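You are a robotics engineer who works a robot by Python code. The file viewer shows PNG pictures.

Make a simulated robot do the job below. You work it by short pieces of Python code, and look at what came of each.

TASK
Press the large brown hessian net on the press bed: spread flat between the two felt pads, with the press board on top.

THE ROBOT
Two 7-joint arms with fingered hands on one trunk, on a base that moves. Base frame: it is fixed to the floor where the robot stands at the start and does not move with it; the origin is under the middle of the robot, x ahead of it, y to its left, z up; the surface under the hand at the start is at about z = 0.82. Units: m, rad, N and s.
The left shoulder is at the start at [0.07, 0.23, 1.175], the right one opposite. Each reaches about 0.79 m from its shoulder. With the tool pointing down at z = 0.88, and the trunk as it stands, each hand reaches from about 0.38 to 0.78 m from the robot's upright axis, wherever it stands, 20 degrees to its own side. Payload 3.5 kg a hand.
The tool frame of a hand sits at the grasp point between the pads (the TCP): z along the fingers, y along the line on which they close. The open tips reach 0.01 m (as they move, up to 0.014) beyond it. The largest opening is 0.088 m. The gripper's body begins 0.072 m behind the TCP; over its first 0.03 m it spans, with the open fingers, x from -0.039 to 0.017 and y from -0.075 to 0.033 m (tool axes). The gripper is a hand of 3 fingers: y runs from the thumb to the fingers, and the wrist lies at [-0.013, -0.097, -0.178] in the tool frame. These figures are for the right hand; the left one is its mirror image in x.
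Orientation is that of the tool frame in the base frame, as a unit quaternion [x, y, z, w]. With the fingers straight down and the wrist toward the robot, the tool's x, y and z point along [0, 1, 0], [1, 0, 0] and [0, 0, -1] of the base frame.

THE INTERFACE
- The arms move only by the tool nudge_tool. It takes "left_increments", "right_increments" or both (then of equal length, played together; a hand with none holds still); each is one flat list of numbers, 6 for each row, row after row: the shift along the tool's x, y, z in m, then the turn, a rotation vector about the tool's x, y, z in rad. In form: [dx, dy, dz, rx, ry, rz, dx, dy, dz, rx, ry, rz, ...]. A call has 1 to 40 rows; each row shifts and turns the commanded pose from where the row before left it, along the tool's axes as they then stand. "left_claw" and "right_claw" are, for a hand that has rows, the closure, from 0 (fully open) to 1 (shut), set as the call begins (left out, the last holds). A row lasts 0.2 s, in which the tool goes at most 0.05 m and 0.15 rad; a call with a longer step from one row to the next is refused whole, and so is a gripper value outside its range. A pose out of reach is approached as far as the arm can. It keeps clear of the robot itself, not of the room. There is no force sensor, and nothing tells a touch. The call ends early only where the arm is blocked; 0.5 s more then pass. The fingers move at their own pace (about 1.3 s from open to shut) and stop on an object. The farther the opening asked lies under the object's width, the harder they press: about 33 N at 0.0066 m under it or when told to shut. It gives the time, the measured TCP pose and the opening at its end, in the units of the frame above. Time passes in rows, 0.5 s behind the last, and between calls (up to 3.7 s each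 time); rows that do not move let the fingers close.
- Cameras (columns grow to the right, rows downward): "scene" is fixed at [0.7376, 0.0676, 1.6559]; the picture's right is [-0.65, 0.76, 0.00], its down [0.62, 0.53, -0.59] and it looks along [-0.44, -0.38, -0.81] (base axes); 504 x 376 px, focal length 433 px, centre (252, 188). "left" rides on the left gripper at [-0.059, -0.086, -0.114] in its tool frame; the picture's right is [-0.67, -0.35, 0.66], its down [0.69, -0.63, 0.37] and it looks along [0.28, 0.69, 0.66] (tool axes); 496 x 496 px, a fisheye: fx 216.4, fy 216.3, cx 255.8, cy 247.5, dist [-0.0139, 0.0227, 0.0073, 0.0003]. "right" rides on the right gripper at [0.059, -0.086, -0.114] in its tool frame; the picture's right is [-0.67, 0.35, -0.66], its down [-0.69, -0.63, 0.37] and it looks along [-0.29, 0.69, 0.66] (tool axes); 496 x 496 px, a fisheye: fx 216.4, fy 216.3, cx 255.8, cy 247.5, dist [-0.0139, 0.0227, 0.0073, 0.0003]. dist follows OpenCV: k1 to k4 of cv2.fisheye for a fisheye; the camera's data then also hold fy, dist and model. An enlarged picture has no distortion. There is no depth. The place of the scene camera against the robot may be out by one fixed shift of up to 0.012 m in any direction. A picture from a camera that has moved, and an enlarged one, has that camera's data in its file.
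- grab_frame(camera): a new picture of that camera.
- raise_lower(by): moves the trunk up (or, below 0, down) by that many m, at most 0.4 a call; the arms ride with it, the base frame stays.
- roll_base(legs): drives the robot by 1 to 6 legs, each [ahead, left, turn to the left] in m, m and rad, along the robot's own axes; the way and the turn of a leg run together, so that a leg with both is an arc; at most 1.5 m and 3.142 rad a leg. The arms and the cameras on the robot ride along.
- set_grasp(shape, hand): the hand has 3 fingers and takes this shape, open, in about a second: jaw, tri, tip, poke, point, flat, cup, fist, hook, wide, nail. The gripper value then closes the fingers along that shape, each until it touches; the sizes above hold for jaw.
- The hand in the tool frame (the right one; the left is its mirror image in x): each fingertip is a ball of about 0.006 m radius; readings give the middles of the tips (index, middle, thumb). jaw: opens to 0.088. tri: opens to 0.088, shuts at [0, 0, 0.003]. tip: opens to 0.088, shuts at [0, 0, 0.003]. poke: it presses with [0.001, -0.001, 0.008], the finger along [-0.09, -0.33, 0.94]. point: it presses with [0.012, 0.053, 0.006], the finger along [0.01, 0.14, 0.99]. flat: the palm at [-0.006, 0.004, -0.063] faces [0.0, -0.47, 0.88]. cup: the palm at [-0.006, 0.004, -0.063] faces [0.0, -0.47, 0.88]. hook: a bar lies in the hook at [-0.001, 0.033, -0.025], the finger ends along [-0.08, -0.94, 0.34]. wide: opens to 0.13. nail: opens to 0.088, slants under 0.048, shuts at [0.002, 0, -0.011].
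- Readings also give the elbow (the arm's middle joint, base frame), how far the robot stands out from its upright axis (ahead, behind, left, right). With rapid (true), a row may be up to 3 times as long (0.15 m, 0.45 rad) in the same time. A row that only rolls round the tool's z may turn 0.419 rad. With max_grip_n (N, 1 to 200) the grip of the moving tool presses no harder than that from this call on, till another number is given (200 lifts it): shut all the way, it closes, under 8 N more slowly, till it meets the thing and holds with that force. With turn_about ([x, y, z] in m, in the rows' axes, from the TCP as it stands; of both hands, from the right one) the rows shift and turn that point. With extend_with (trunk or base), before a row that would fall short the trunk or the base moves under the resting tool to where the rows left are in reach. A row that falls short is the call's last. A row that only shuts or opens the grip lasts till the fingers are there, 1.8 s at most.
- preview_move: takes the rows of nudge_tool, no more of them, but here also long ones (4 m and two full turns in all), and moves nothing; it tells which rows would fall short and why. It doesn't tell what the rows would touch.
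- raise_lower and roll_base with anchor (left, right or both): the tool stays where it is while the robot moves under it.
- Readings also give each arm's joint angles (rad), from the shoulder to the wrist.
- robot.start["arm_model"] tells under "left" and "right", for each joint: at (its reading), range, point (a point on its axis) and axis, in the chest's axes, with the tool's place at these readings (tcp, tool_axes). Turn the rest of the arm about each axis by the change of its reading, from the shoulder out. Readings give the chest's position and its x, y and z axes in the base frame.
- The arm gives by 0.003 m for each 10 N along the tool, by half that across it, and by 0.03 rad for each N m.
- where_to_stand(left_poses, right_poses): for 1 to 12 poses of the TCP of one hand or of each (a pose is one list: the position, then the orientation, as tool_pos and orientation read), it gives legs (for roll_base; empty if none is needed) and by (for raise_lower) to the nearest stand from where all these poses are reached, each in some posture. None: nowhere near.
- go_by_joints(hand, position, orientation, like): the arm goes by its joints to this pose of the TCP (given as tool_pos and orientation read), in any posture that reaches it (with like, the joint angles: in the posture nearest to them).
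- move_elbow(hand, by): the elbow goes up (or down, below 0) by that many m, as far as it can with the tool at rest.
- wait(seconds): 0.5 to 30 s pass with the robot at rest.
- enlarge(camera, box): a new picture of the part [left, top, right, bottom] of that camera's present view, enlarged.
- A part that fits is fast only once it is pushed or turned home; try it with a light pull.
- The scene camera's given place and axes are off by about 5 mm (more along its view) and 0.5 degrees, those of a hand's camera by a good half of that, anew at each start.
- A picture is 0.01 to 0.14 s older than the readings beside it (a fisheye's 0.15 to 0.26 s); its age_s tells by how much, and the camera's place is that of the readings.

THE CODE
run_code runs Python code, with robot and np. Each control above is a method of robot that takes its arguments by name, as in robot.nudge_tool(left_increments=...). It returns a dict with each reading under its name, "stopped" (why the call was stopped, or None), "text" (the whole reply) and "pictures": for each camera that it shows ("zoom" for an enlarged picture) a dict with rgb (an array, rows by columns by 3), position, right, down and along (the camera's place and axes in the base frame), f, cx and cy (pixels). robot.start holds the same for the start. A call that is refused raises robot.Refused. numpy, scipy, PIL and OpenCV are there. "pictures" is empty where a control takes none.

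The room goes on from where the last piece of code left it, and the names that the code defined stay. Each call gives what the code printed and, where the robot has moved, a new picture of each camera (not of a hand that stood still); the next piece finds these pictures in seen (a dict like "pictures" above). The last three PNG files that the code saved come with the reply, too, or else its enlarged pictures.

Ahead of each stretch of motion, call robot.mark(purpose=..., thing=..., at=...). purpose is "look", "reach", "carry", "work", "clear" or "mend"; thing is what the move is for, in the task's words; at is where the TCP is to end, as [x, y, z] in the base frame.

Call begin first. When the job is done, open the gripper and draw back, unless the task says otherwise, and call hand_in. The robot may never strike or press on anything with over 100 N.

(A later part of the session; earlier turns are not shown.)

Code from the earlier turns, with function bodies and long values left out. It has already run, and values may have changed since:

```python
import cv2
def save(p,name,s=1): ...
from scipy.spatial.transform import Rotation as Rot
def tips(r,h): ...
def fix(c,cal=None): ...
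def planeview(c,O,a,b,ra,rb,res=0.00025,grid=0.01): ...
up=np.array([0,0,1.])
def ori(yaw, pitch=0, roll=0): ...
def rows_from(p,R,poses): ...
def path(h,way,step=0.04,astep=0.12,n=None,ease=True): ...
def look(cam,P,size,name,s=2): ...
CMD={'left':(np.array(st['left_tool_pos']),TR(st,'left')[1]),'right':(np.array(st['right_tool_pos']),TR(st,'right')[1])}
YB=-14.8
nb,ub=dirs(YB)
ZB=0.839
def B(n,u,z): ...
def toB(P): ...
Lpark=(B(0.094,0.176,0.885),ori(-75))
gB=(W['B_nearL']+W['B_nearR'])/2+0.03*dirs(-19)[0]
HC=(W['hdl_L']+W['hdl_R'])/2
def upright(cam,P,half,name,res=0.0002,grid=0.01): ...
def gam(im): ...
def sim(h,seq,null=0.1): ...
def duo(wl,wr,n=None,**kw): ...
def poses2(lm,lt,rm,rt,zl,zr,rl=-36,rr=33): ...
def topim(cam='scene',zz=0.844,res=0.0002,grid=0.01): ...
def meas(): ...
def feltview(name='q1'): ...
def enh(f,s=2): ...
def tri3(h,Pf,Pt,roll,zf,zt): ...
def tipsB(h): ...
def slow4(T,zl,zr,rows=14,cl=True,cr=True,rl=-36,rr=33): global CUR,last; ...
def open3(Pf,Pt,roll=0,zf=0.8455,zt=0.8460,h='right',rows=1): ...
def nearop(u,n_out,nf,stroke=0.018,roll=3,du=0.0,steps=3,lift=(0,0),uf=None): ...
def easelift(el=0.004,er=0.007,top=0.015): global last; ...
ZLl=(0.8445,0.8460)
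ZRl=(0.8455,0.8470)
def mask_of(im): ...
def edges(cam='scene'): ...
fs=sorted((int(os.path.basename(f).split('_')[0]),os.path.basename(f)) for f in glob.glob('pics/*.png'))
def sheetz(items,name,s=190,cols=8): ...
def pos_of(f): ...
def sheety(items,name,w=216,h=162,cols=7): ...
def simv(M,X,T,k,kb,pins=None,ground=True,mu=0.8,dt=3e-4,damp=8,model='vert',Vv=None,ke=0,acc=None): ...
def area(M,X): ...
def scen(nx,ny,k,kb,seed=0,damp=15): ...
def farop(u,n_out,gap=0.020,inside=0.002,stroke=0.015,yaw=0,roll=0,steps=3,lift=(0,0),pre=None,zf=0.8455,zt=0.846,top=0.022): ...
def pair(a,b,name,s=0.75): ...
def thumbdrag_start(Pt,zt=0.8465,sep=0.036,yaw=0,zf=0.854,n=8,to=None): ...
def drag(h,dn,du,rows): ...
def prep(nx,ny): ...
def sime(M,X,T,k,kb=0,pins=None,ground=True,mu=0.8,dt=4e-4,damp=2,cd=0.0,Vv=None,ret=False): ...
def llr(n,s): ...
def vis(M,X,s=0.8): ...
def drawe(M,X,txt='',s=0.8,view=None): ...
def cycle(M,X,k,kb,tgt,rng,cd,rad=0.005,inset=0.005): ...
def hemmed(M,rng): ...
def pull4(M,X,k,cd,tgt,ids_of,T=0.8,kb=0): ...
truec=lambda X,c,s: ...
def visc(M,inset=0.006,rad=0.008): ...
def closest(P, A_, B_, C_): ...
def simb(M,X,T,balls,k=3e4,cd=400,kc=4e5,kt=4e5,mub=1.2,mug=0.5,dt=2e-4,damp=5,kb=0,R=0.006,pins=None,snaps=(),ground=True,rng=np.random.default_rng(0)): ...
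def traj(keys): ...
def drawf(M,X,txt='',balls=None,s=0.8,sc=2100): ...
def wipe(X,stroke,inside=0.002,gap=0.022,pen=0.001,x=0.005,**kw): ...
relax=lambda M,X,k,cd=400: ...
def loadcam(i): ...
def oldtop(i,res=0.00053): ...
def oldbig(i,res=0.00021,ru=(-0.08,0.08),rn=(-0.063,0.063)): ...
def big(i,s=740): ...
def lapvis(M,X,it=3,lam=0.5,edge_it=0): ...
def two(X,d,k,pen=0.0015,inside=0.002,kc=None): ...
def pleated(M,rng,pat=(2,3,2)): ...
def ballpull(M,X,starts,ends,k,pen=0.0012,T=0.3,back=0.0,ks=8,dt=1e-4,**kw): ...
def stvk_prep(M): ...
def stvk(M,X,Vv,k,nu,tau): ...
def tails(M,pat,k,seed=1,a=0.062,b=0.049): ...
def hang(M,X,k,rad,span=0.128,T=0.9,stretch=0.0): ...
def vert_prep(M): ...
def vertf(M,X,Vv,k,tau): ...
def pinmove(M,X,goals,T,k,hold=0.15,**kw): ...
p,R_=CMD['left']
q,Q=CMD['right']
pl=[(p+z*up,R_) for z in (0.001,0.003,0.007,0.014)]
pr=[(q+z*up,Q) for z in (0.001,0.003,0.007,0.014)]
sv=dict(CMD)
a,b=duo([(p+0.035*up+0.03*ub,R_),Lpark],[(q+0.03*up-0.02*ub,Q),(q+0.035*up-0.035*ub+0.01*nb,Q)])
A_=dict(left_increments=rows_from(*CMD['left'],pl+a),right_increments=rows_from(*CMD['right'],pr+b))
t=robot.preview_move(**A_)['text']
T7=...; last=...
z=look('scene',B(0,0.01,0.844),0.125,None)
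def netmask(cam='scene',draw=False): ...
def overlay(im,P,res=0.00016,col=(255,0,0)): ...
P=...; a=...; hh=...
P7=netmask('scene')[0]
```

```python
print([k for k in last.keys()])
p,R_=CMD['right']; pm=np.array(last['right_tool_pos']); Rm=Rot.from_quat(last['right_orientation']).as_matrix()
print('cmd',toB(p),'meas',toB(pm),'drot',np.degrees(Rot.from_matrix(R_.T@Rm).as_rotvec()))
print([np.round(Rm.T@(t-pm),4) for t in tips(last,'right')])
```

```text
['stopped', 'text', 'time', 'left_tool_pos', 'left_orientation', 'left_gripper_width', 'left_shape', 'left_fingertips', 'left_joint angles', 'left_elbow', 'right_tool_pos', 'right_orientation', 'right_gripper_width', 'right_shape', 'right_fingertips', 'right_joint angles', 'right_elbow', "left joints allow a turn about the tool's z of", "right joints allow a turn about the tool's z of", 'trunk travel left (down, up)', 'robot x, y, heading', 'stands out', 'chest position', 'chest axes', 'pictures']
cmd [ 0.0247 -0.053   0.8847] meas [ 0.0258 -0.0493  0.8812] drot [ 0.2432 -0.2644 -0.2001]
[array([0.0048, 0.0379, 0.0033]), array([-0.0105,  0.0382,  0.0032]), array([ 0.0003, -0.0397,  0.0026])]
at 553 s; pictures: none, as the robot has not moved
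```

```python
CMD['right']=(pm.copy(),R_)
def q_(ps,claw=None):
    global last
    kw={'right_claw':float(np.clip(claw,0,1))} if claw is not None else {}
    last=robot.nudge_tool(right_increments=rows_from(*CMD['right'],ps),max_grip_n=1,**kw); CMD['right']=ps[-1]; assert last['stopped'] is None,last['stopped']
    t=tipsB('right'); return np.round(np.r_[(t[0]+t[1])/2,t[2]]*1000,1)
def spread(rim,yaw,mover,gap=0.023,inside=0.002,stroke=0.019,back=0.003,zp=0.8438,steps=3,away=(0,0),top=0.028,mid=None,vb=True):
    """rim: point (n,u) of the outline; yaw: direction thumb->fingers from +n toward +u; mover 'f' or 't'"""
    d=np.array([np.cos(np.radians(yaw)),np.sin(np.radians(yaw))]); rim=np.array(rim,float)
    if mover=='f': Pf=rim-inside*d; Pt=Pf-gap*d; at=lambda s:(Pf+s*d,Pt)
    else: Pt=rim+inside*d; Pf=Pt+gap*d; at=lambda s:(Pf,Pt-s*d)
    robot.mark(purpose='work',thing='large brown hessian net',at=[float(v) for v in B(*(sum(at(stroke))/2),0.849)])
    P2,R2,c2,_=tri3('right',Pf,Pt,0,zp,zp+0.0003)
    ps=path('right',[(P2+0.020*up,R2),(P2+0.008*up,R2),(P2,R2)],step=0.025,astep=0.13); 
    while len(ps)<6: ps=path('right',[(P2+0.020*up,R2),(P2+0.008*up,R2),(P2,R2)],n=len(ps)+1)
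    t=robot.preview_move(right_increments=rows_from(*CMD['right'],ps))['text']; assert t.startswith('every row'),t
    log=[q_(ps,c2)]
    for k in range(1,steps+1):
        P,R1,c,_=tri3('right',*at(stroke*k/steps),0,zp,zp+0.0003); log.append(q_([(P,R1)],c))
    if mid: mid()
    P,R1,c,_=tri3('right',*at(stroke-back),0,zp,zp+0.0003); e=away[0]*nb+away[1]*ub
    log.append(q_([(P+0.0015*up,R1),(P+0.003*up,R1),(P+0.005*up,R1),(P+0.009*up,R1),(P+0.018*up+0.2*e,R1),(P+top*up+0.7*e,R1),(P+top*up+e,R1)],c if back>=0.003 else None))
    if vb: print('aim',np.round(np.r_[Pf,Pt]*1000,1)); print(log[0],log[-2],sep='\n')
HIST=[P7]
def status(cam='right'):
    P,a,hh=netmask(cam); print(cam,'area',a,'hull',hh); im={c:overlay(topim(c,res=0.00016),HIST[-1],col=(0,0,255)) for c in ('right','scene')}
    im[cam]=overlay(im[cam],P); HIST.append(P); pair(im['right'],im['scene'],'q1.png',s=0.68); return P
spread((0.032,0.021),0,'f',gap=0.024,stroke=0.020,away=(0,-0.045))
P=status()
```

```text
aim [30. 21.  6. 21.]
[ 29.3  21.1 849.    4.4  21.7 849.7]
[ 45.8  23.6 848.5   7.1  22.7 850. ]
right area 7166 hull 10760
at 559 s; pictures: scene, right, q1.png
```

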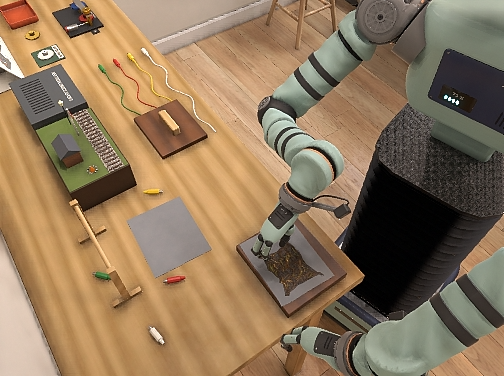

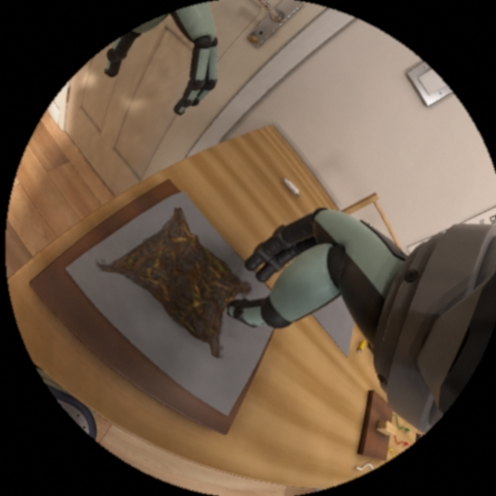

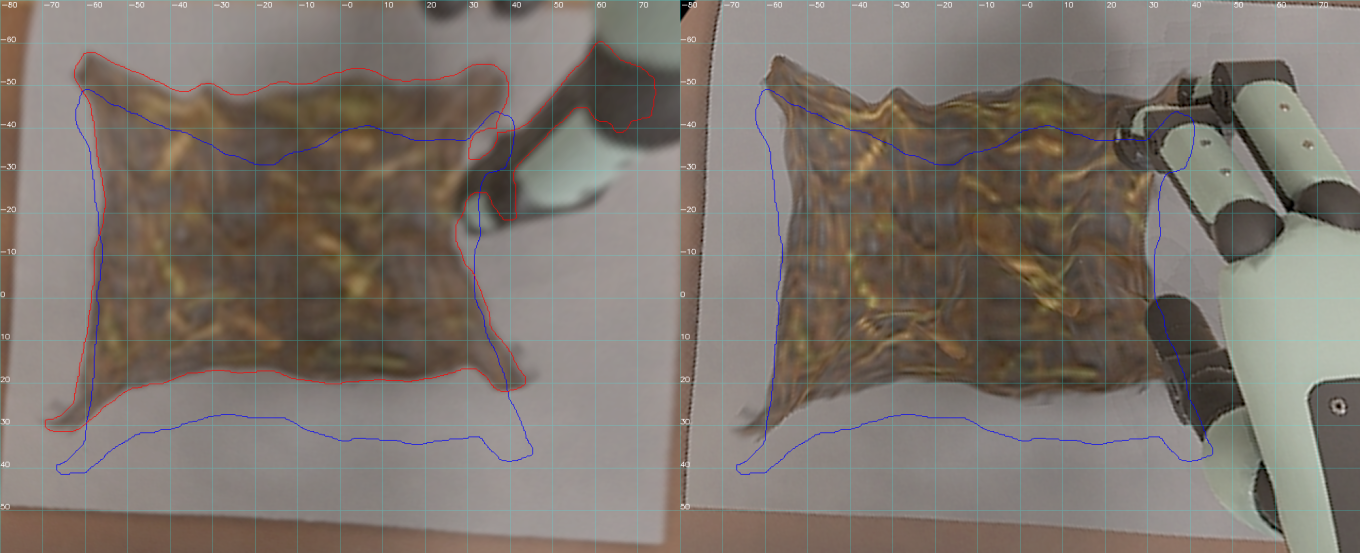

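```python
spread((-0.0185,0.022),0,'t',gap=0.025,inside=0.003,stroke=0.020,zp=0.8425,away=(0.01,-0.06))
P=status()
```

```text
aim [  9.5  22.  -15.5  22. ]
[  6.8  23.  848.3 -16.3  24.1 849.3]
[  9.1  23.  848.6 -37.8  22.8 848.8]
right area 6614 hull 9348
at 564 s; pictures: scene, right, q1.png
```

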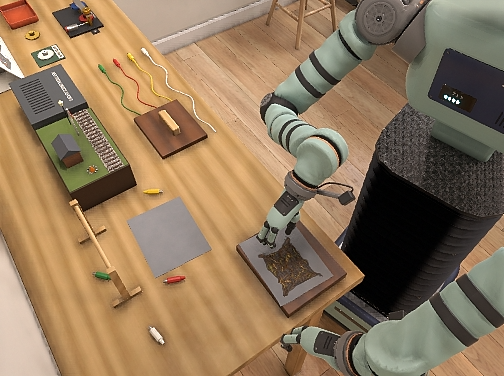

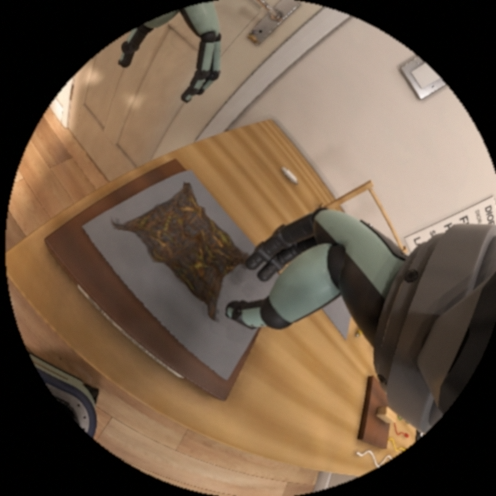

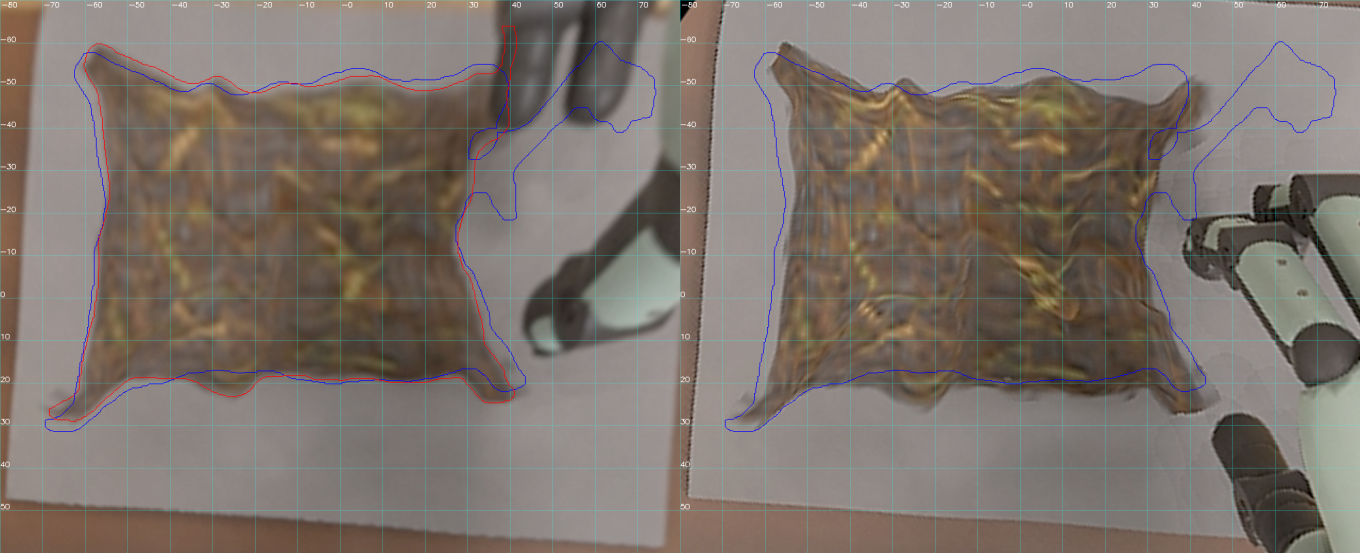

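```python
feltview('q1')
for h in ('left','right'): print(h,toB(CMD[h][0]),toB(np.array(last[h+'_tool_pos'])),np.degrees(Rot.from_matrix(CMD[h][1].T@Rot.from_quat(last[h+'_orientation']).as_matrix()).as_rotvec()))
print(ZLl,ZRl)
```

```text
left [0.094 0.176 0.885] [0.092 0.178 0.881] [-0.1136 -0.015   0.1816]
right [-0.0012 -0.0371  0.8736] [ 0.0003 -0.0378  0.8752] [ 0.1292 -0.1781 -0.03  ]
(0.8445, 0.846) (0.8455, 0.847)
at 564 s; pictures: q1.png
```

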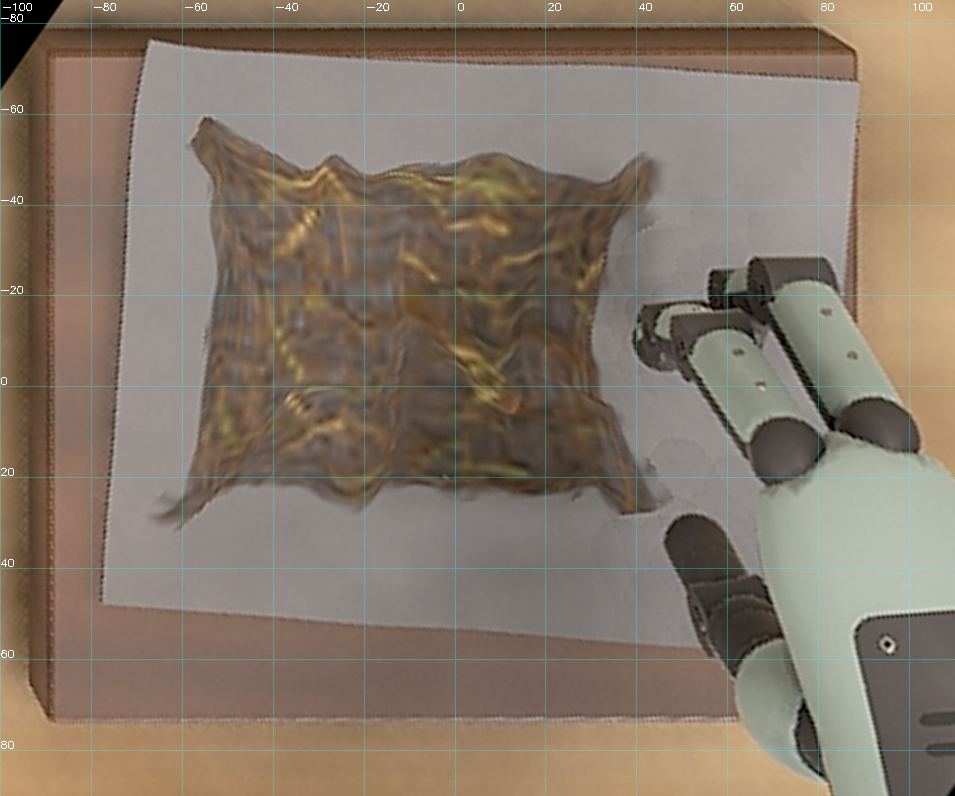

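```python
W_=dict(lm=(0.0535,0.051),lt=(-0.0235,0.0575),rm=(0.0455,-0.038),rt=(-0.0215,-0.037))
T_=dict(lm=(0.0555,0.049),lt=(-0.0215,0.0555),rm=(0.044,-0.0375),rt=(-0.023,-0.0365))
a_,b_,cl,cr=poses2(*[T_[k] for k in ('lm','lt','rm','rt')],(0.860,0.860),(0.855,0.855))
robot.mark(purpose='reach',thing='large brown hessian net',at=[float(v) for v in a_[0]])
pl,pr=duo([(a_[0]+0.025*up+0.025*ub,a_[1]),a_],[(b_[0]+0.015*up,b_[1]),b_]); print(cl,cr,len(pl))
last=robot.nudge_tool(left_increments=rows_from(*CMD['left'],pl),right_increments=rows_from(*CMD['right'],pr),left_claw=float(cl),right_claw=float(cr),max_grip_n=1); CMD['left']=pl[-1]; CMD['right']=pr[-1]
print(last['stopped'],meas()); CUR={k:np.array(v) for k,v in T_.items()}
def marked(cam):
    im=topim(cam,res=0.00016); 
    for k,v in meas().items(): cv2.circle(im,(int((0.08-v[1])/0.00016),int((0.07-v[0])/0.00016)),8,(255,0,0),2)
    return im
pair(marked('left'),marked('right'),'q1.png',s=0.7)
```

```text
dist [0.229 0.218 0.207 0.196 0.184 0.171 0.157 0.143 0.128 0.113 0.095 0.085]
every row is in reach
0.272464968160109 0.39367326405019193 12
None {'lm': array([0.0552, 0.0502, 0.8555]), 'lt': array([-0.0208,  0.0557,  0.8551]), 'rm': array([ 0.0424, -0.0393,  0.8569]), 'rt': array([-0.0231, -0.0366,  0.8557])}
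at 567 s; pictures: scene, right, left, q1.png
```

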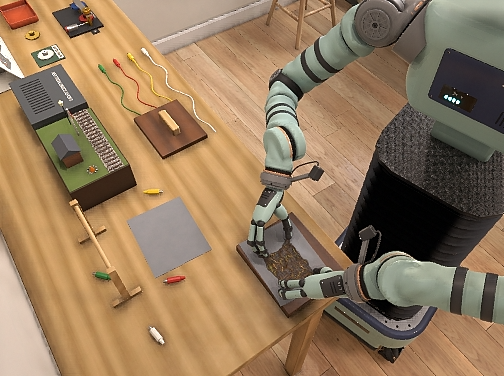

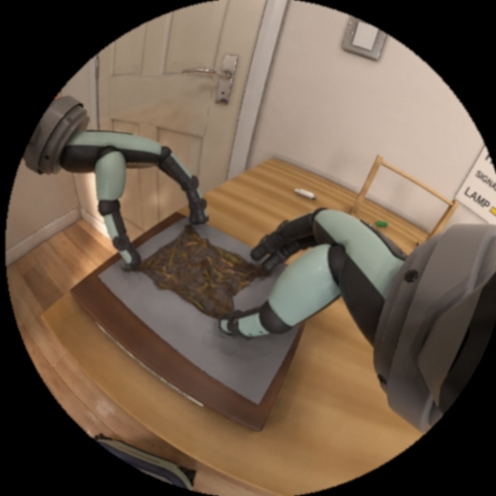

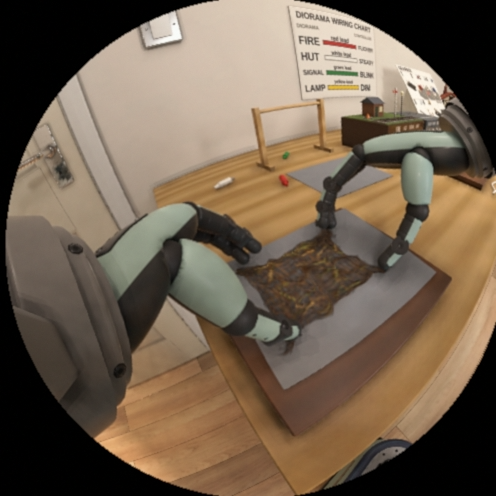

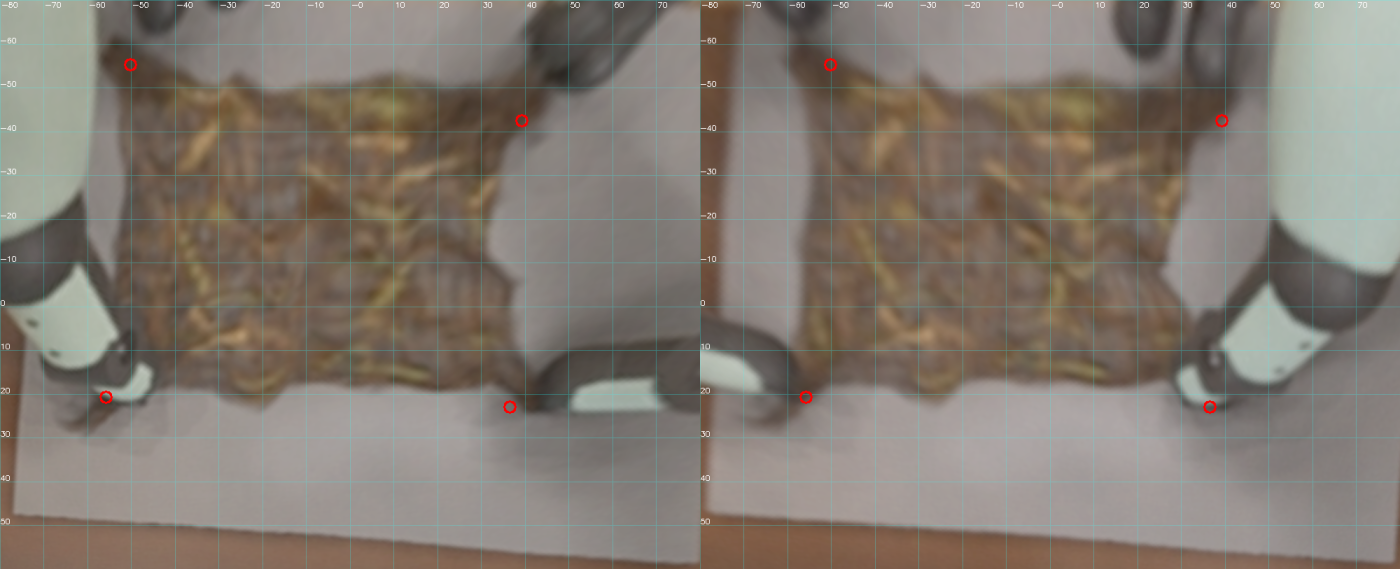

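```python
ZL2,ZR2=(0.8452,0.8464),(0.8402,0.8414)
robot.mark(purpose='work',thing='large brown hessian net',at=[float(v) for v in B(0.004,-0.045,0.85)])
T_=dict(lm=(0.0553,0.0508),lt=(-0.0232,0.0573),rm=(0.0485,-0.036),rt=(-0.021,-0.0374))
a_,b_,cl,cr=poses2(*[T_[k] for k in ('lm','lt','rm','rt')],ZL2,ZR2)
pl,pr=duo([(a_[0]+0.010*up,a_[1]),a_],[(b_[0]+0.012*up,b_[1]),b_],n=5)
last=robot.nudge_tool(left_increments=rows_from(*CMD['left'],pl),right_increments=rows_from(*CMD['right'],pr),left_claw=float(cl),right_claw=float(cr),max_grip_n=1); CMD['left']=pl[-1]; CMD['right']=pr[-1]; print(last['stopped'],meas())
T1_=dict(lm=(0.051,0.056),lt=(-0.0305,0.0595),rm=(0.047,-0.041),rt=(-0.030,-0.042))
slow4(T1_,ZL2,ZR2,rows=6)
T2_=dict(lm=(0.045,0.062),lt=(-0.038,0.061),rm=(0.0455,-0.046),rt=(-0.0375,-0.047))
slow4(T2_,ZL2,ZR2,rows=7)
feltview('q2'); pair(marked('left'),marked('right'),'q1.png',s=0.7)
```

```text
dist [0.086 0.086 0.086 0.086 0.086]
every row is in reach
None {'lm': array([0.0546, 0.0498, 0.8491]), 'lt': array([-0.0242,  0.0555,  0.8491]), 'rm': array([ 0.0468, -0.0377,  0.8478]), 'rt': array([-0.0224, -0.038 ,  0.8479])}
None claws 0.222 0.276 {'lm': array([0.0505, 0.0544, 0.8487]), 'lt': array([-0.03  ,  0.0584,  0.849 ]), 'rm': array([ 0.0463, -0.039 ,  0.8494]), 'rt': array([-0.0286, -0.0387,  0.8491])}
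far 0.0935 near 0.0971 left 0.0806 right 0.0749 diag 0.1221 0.1238
None claws 0.205 0.205 {'lm': array([0.0452, 0.0609, 0.8473]), 'lt': array([-0.0353,  0.057 ,  0.8476]), 'rm': array([ 0.0448, -0.0433,  0.8484]), 'rt': array([-0.036 , -0.0406,  0.8481])}
far 0.1043 near 0.0975 left 0.0806 right 0.0809 diag 0.13 0.1283
at 572 s; pictures: scene, right, left, q2.png, q1.png
```

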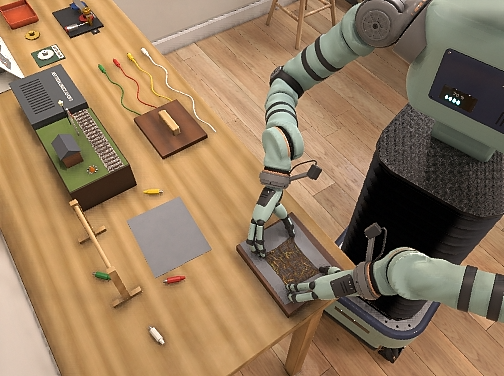

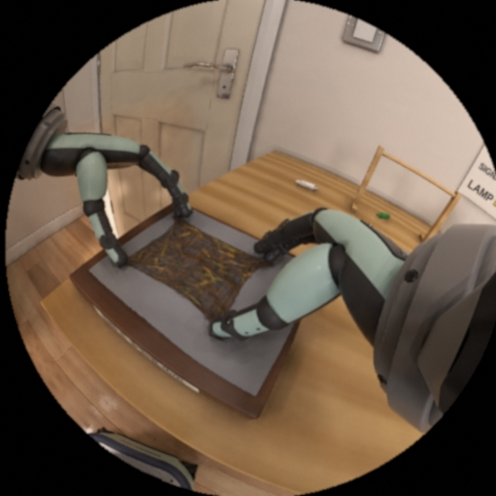

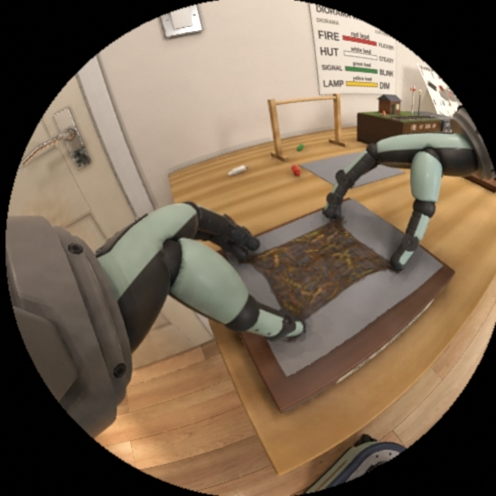

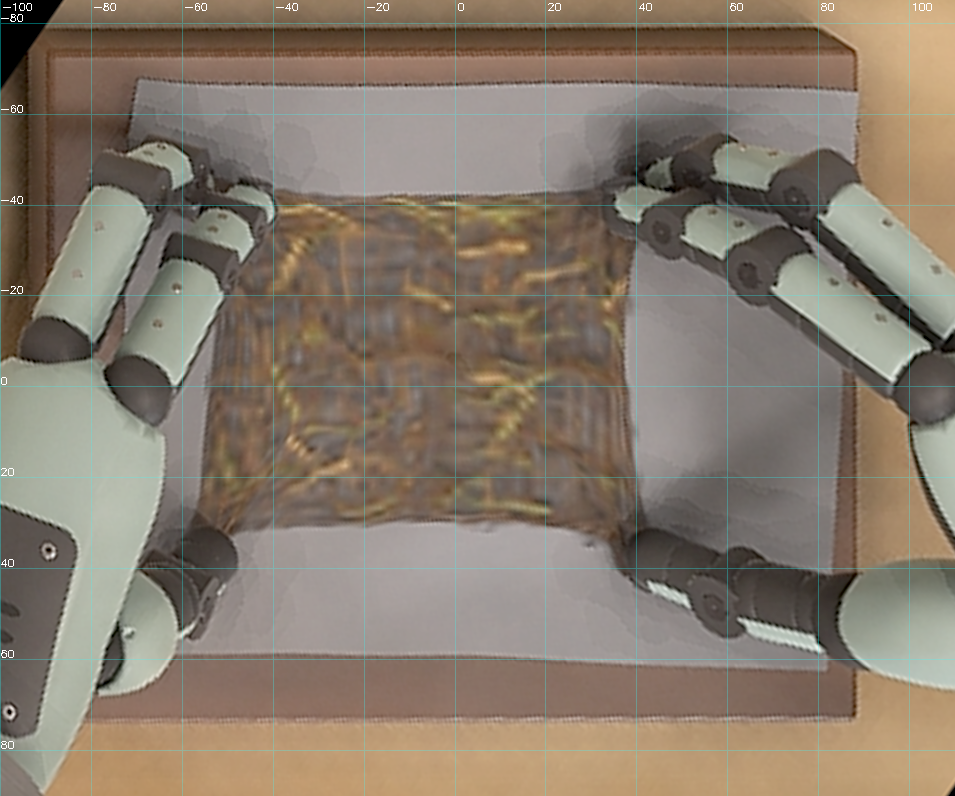

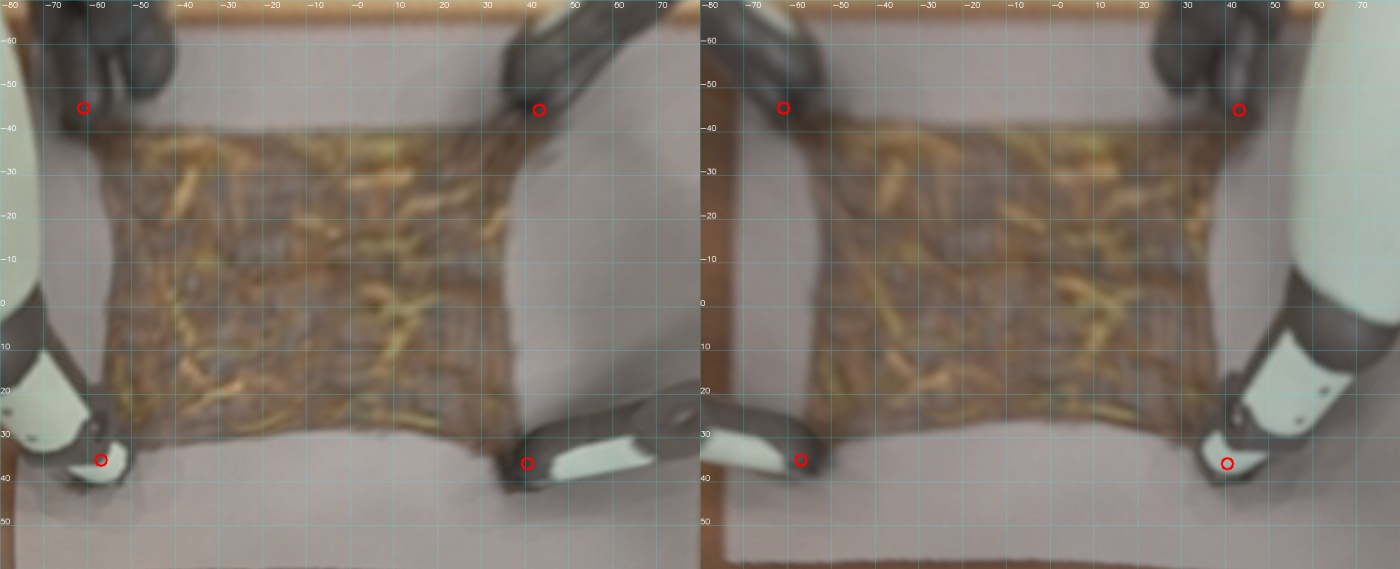

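```python
T3_=dict(lm=(0.0445,0.0655),lt=(-0.0385,0.067),rm=(0.045,-0.050),rt=(-0.038,-0.053))
slow4(T3_,ZL2,ZR2,rows=7,cl=False,cr=False)
feltview('q2'); pair(marked('left'),marked('right'),'q1.png',s=0.7)
```

```text
None claws 0.205 0.204 {'lm': array([0.0437, 0.0626, 0.8472]), 'lt': array([-0.0378,  0.0608,  0.8484]), 'rm': array([ 0.0432, -0.0443,  0.8475]), 'rt': array([-0.037 , -0.0433,  0.8486])}
far 0.1069 near 0.1042 left 0.0815 right 0.0802 diag 0.1331 0.1328
at 575 s; pictures: scene, right, left, q2.png, q1.png
```

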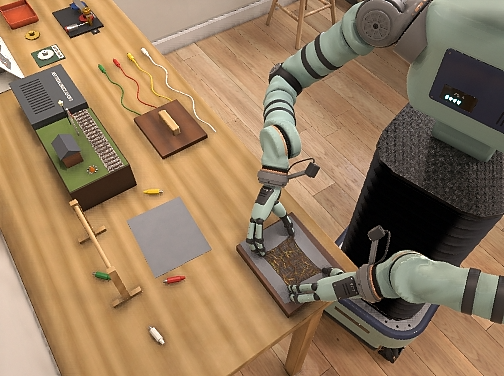

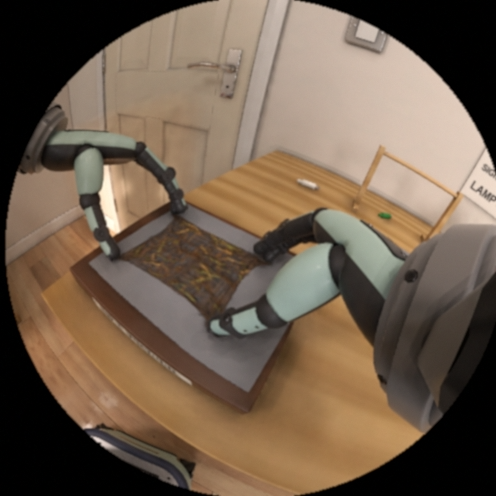

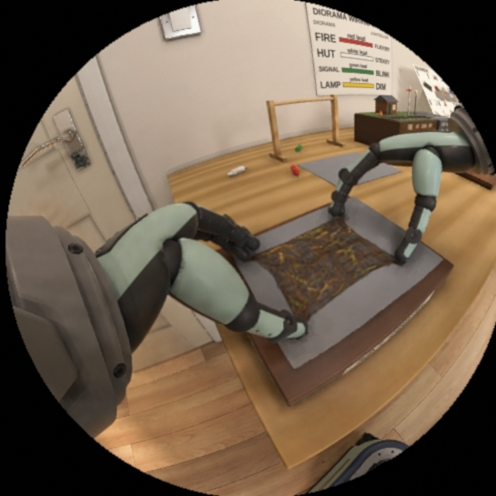

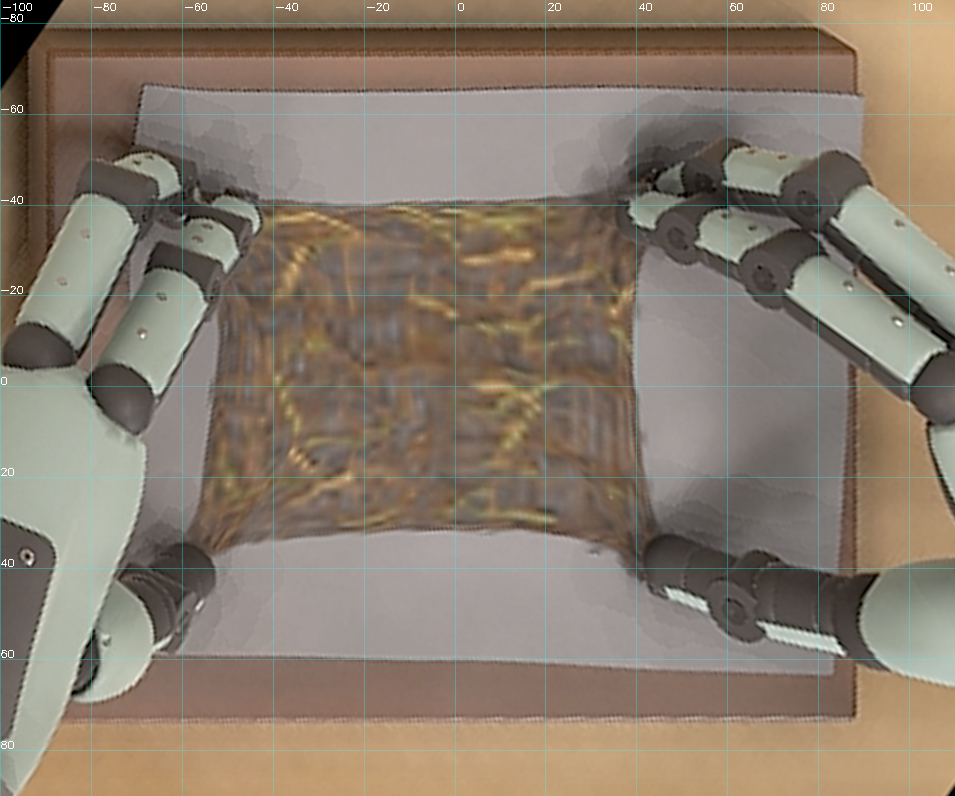

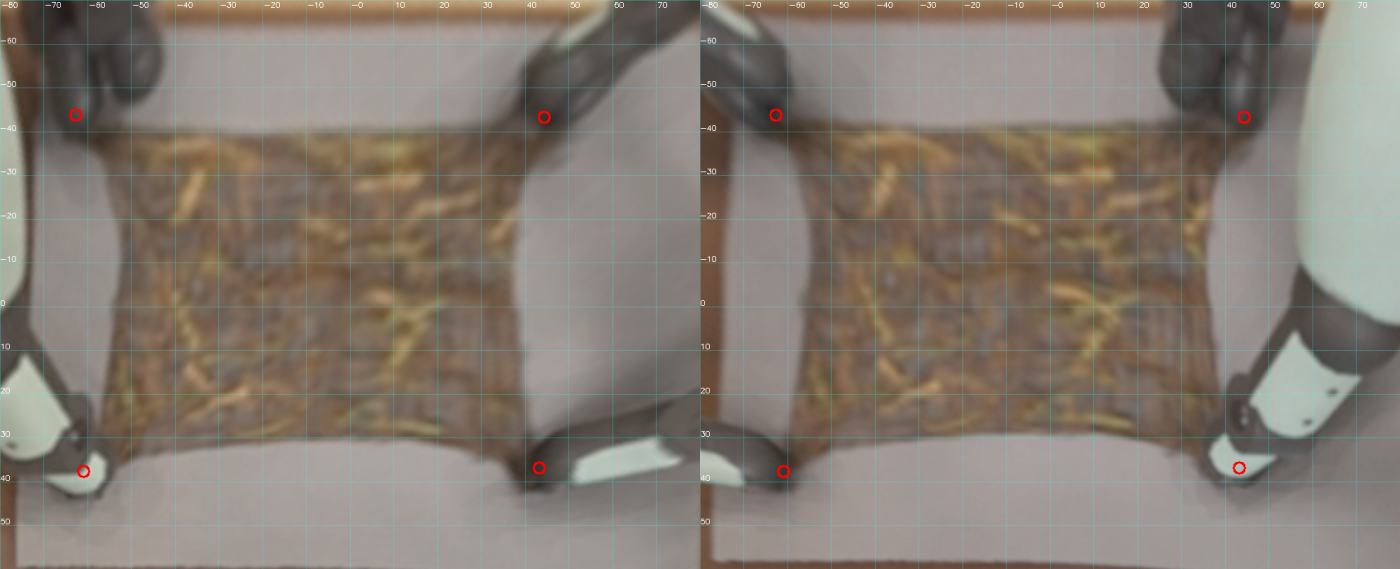

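```python
robot.mark(purpose='clear',thing='large brown hessian net',at=[float(v) for v in B(0.003,-0.05,0.866)])
easelift(el=0.0035,er=0.0085,top=0.018)
feltview('q2'); print(netmask('left')[1:])
print(gB,HC)
```

```text
None {'lm': array([0.0424, 0.0634, 0.862 ]), 'lt': array([-0.0387,  0.0647,  0.8628]), 'rm': array([ 0.0452, -0.0437,  0.8596]), 'rt': array([-0.037 , -0.0455,  0.8606])}
(7330, 10669)
[ 0.4554 -0.3661  0.83  ] [ 0.2685 -0.6012  0.846 ]
at 577 s; pictures: scene, right, left, q2.png
```

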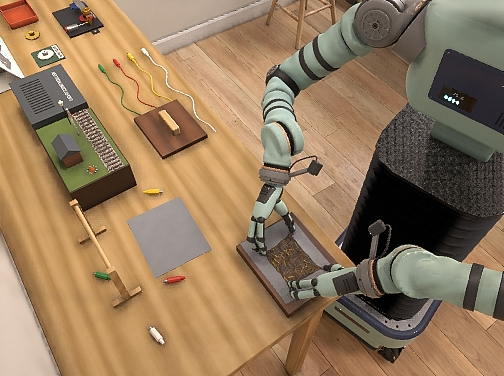

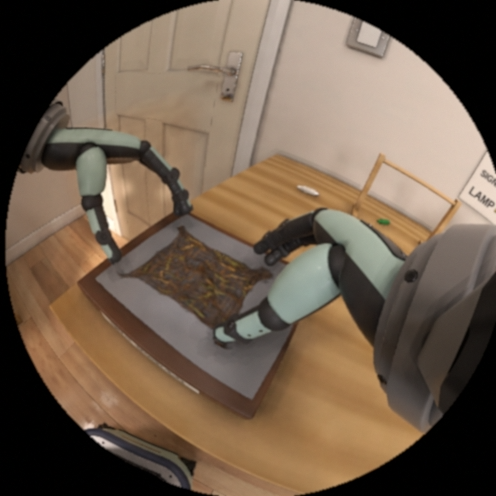

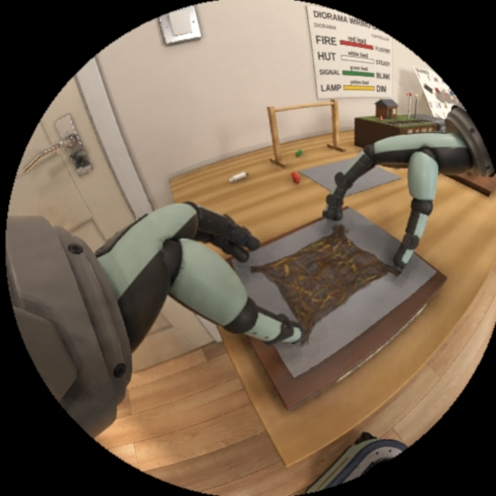

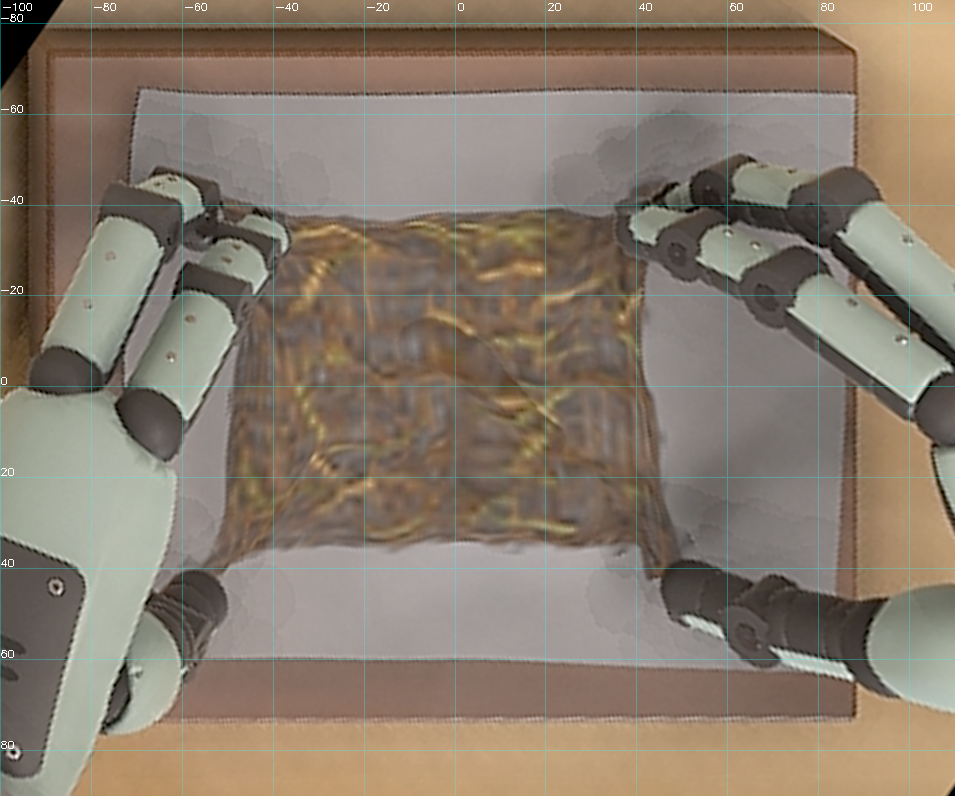

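```python
zs=[(i,f) for i,f in fs if f.endswith('zoom.png') and 36<=i<=100]
sheetz(zs[:28],'q1.png',s=216,cols=7)
cB=np.array([0.488,-0.377,0.822]); z=look('scene',cB,0.24,None); yb=np.radians(-19); nB=np.array([np.cos(yb),np.sin(yb),0]); uB=np.array([-np.sin(yb),np.cos(yb),0])
save(gam(planeview(fix(z),cB,-uB,-nB,(-0.11,0.13),(-0.09,0.09),res=0.0003,grid=0.02)),'q2.png')
```

```text
at 577 s; pictures: q1.png, q2.png
```

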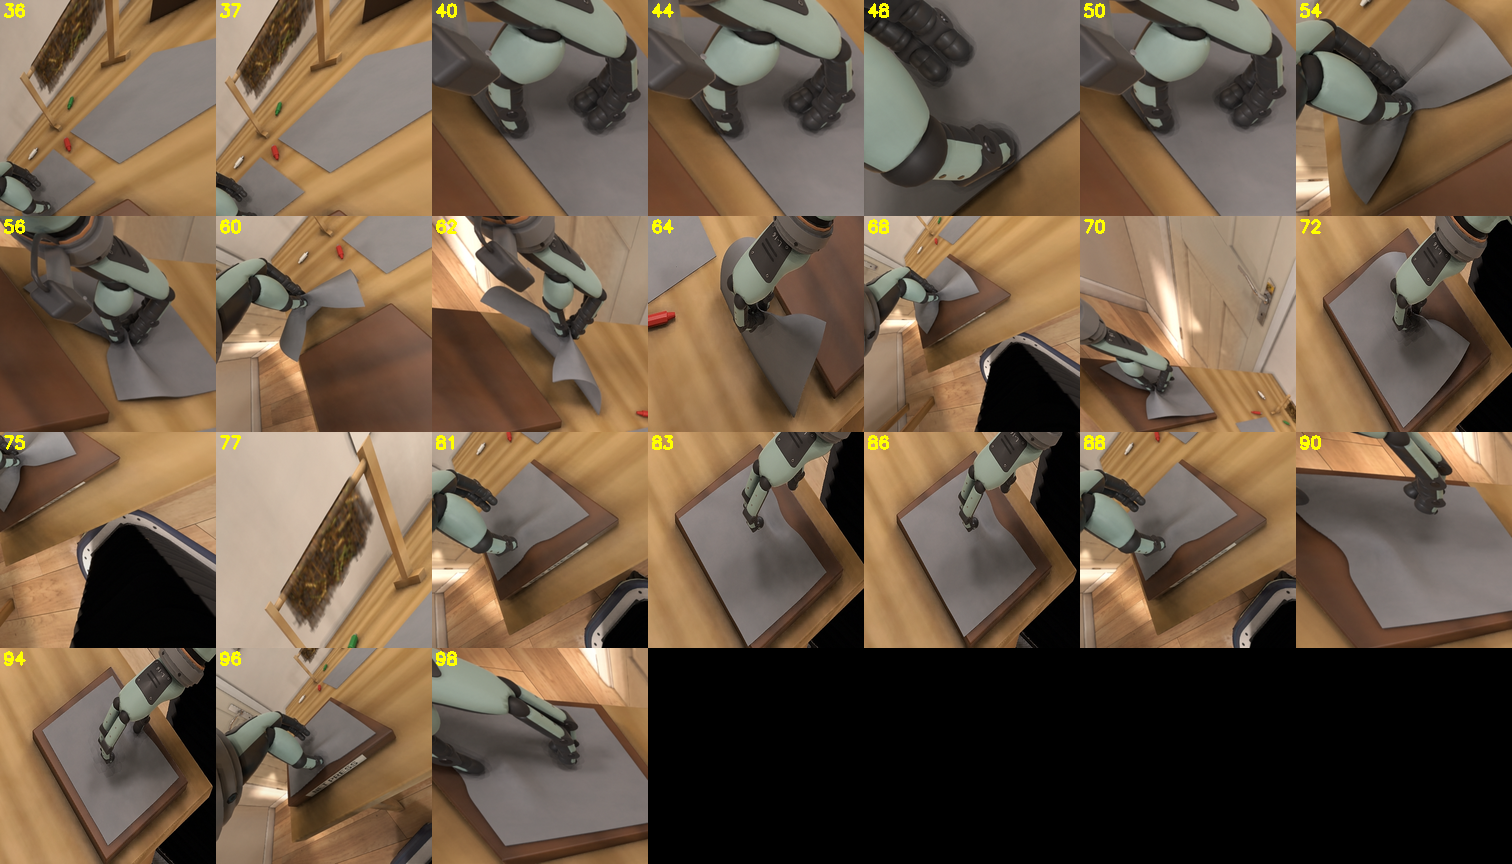

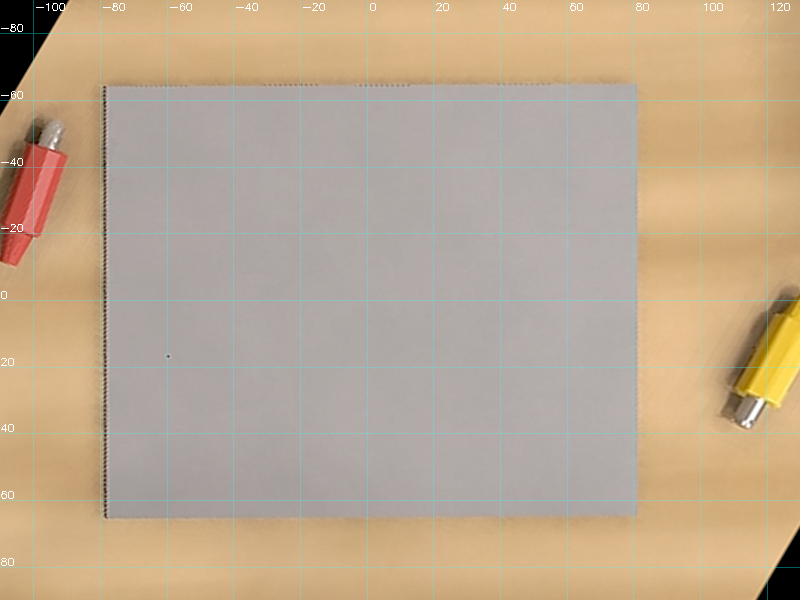

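```python
gB=cB-0.035*nB-0.001*uB; RB=ori(-19)
robot.mark(purpose='reach',thing='felt pad',at=[float(gB[0]),float(gB[1]),0.83])
p,R_=CMD['left']; q,Q=CMD['right']; at_=lambda P,z:np.array([P[0],P[1],z])
pl,pr=duo([(p+0.022*up+0.025*ub,R_),Lpark],[(q+0.025*up-0.03*ub,ori(YB-1,0,25)),(at_(gB,0.878)+0.02*uB,RB),(at_(gB,0.840),RB)])
last=robot.nudge_tool(left_increments=rows_from(*CMD['left'],pl),right_increments=rows_from(*CMD['right'],pr),right_claw=0.6,max_grip_n=15); CMD['left']=pl[-1]; CMD['right']=pr[-1]
pm=np.array(last['right_tool_pos']); print(len(pl),last['stopped'],pm,pm-CMD['right'][0],np.degrees(Rot.from_matrix(RB.T@Rot.from_quat(last['right_orientation']).as_matrix()).as_rotvec()))
print([np.round([(t-cB)@nB,(t-cB)@uB,t[2]],4) for t in tips(last,'right')])
print(netmask('scene')[1:]); feltview('q2')
```

```text
dist [0.123 0.152 0.178 0.206 0.234 0.264 0.294 0.323 0.347 0.365 0.378 0.383]
every row is in reach
12 None [ 0.4533 -0.3681  0.8402] [-0.0013 -0.0015  0.0002] [ 0.3864 -0.1469  0.0579]
[array([-0.0119,  0.0014,  0.8372]), array([-0.0111, -0.0122,  0.8369]), array([-0.0597, -0.0026,  0.8385])]
(7216, 9837)
at 580 s; pictures: scene, right, left, q2.png
```

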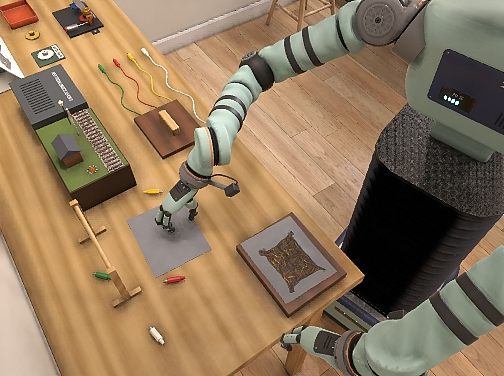

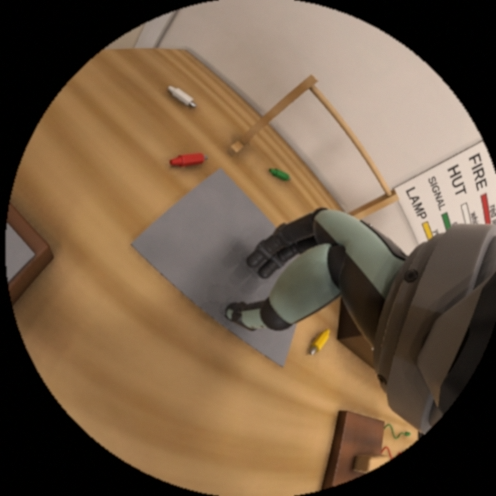

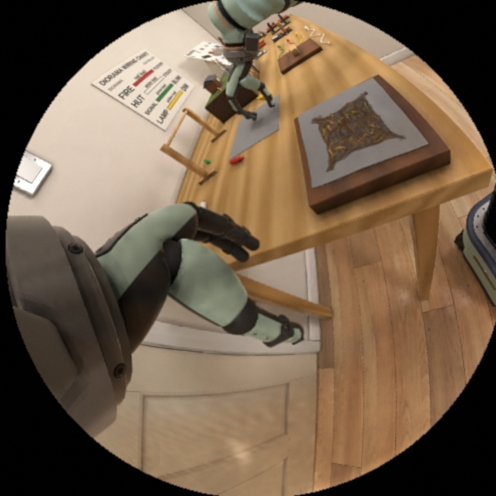

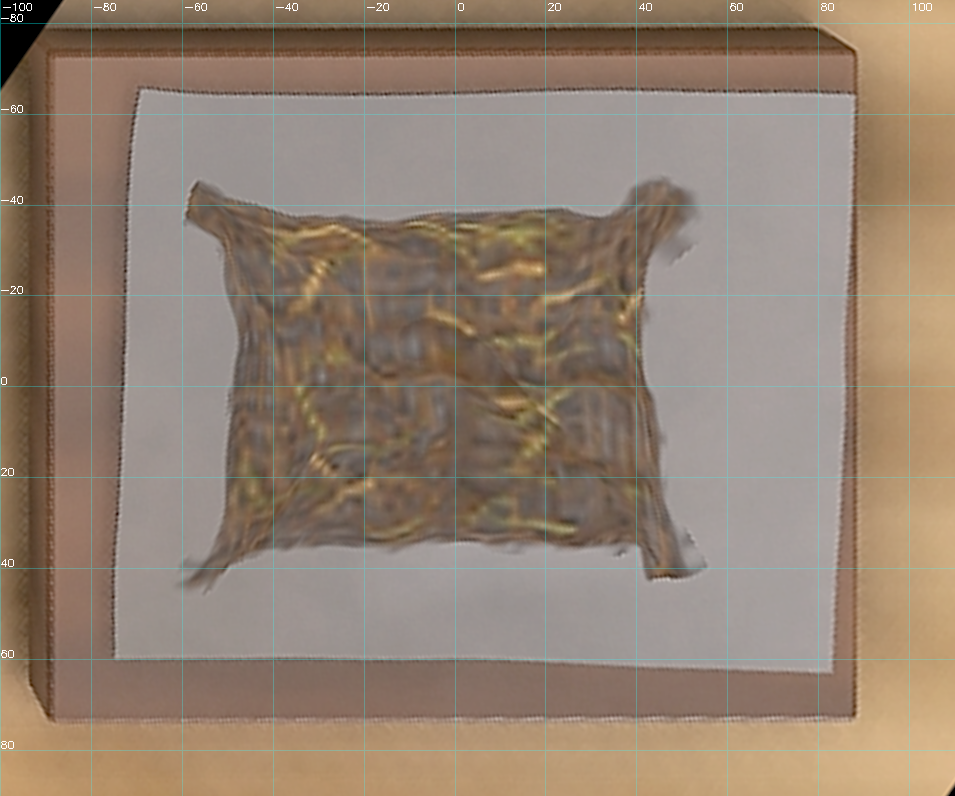

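```python
def spread(rim,yaw,mover,gap=0.024,inside=0.003,stroke=0.018,back=0.003,zf=0.8425,zt=0.8415,steps=3,away=(0,0),top=0.028,pre=None):
    d=np.array([np.cos(np.radians(yaw)),np.sin(np.radians(yaw))]); rim=np.array(rim,float)
    if mover=='f': Pf=rim-inside*d; Pt=Pf-gap*d; at=lambda s:(Pf+s*d,Pt)
    else: Pt=rim+inside*d; Pf=Pt+gap*d; at=lambda s:(Pf,Pt-s*d)
    robot.mark(purpose='work',thing='large brown hessian net',at=[float(v) for v in B(*(sum(at(stroke))/2),0.849)])
    P2,R2,c2,_=tri3('right',Pf,Pt,0,zf,zt); way=(pre or [])+[(P2+0.022*up,R2),(P2+0.009*up,R2),(P2,R2)]
    ps=path('right',way,step=0.03,astep=0.135)
    if len(ps)<6: ps=path('right',way,n=6)
    t=robot.preview_move(right_increments=rows_from(*CMD['right'],ps))['text']; assert t.startswith('every row'),t
    log=[q_(ps,c2)]
    for k in range(1,steps+1):
        P,R1,c,_=tri3('right',*at(stroke*k/steps),0,zf,zt); log.append(q_([(P,R1)],c))
    P,R1,c,_=tri3('right',*at(stroke-back),0,zf,zt); e=away[0]*nb+away[1]*ub
    log.append(q_([(P+0.002*up,R1),(P+0.004*up,R1),(P+0.006*up,R1),(P+0.010*up,R1),(P+0.019*up+0.2*e,R1),(P+top*up+0.7*e,R1),(P+top*up+e,R1)],c if back>=0.003 else None))
    print('aim',np.round(np.r_[Pf,Pt]*1000,1),'down',log[0],'end',log[-2])
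def status():
    out={}
    for cam in ('right','scene'):
        P,a,hh=netmask(cam); out[cam]=P; print(cam,'area',a,'hull',hh,end='; ')
    im={c:overlay(topim(c,res=0.00016),P8,col=(0,0,255)) for c in ('right','scene')}; pair(im['right'],im['scene'],'q1.png',s=0.62); return out
P8=netmask('scene')[0]
q,Q=CMD['right']
spread((0.018,0.049),90,'f',pre=[(q+0.035*up+0.02*ub,ori(-8)),(B(0.01,-0.06,0.895),ori(50))],away=(0,-0.0))
O=status()
```

```text
aim [18. 46. 18. 22.] down [ 18.6  44.5 848.9  20.1  22.2 848.6] end [ 18.5  63.3 849.7  20.4  20.2 850. ]
right area 6988 hull 10012; scene area 5142 hull 7820;
at 587 s; pictures: scene, right, q1.png
```

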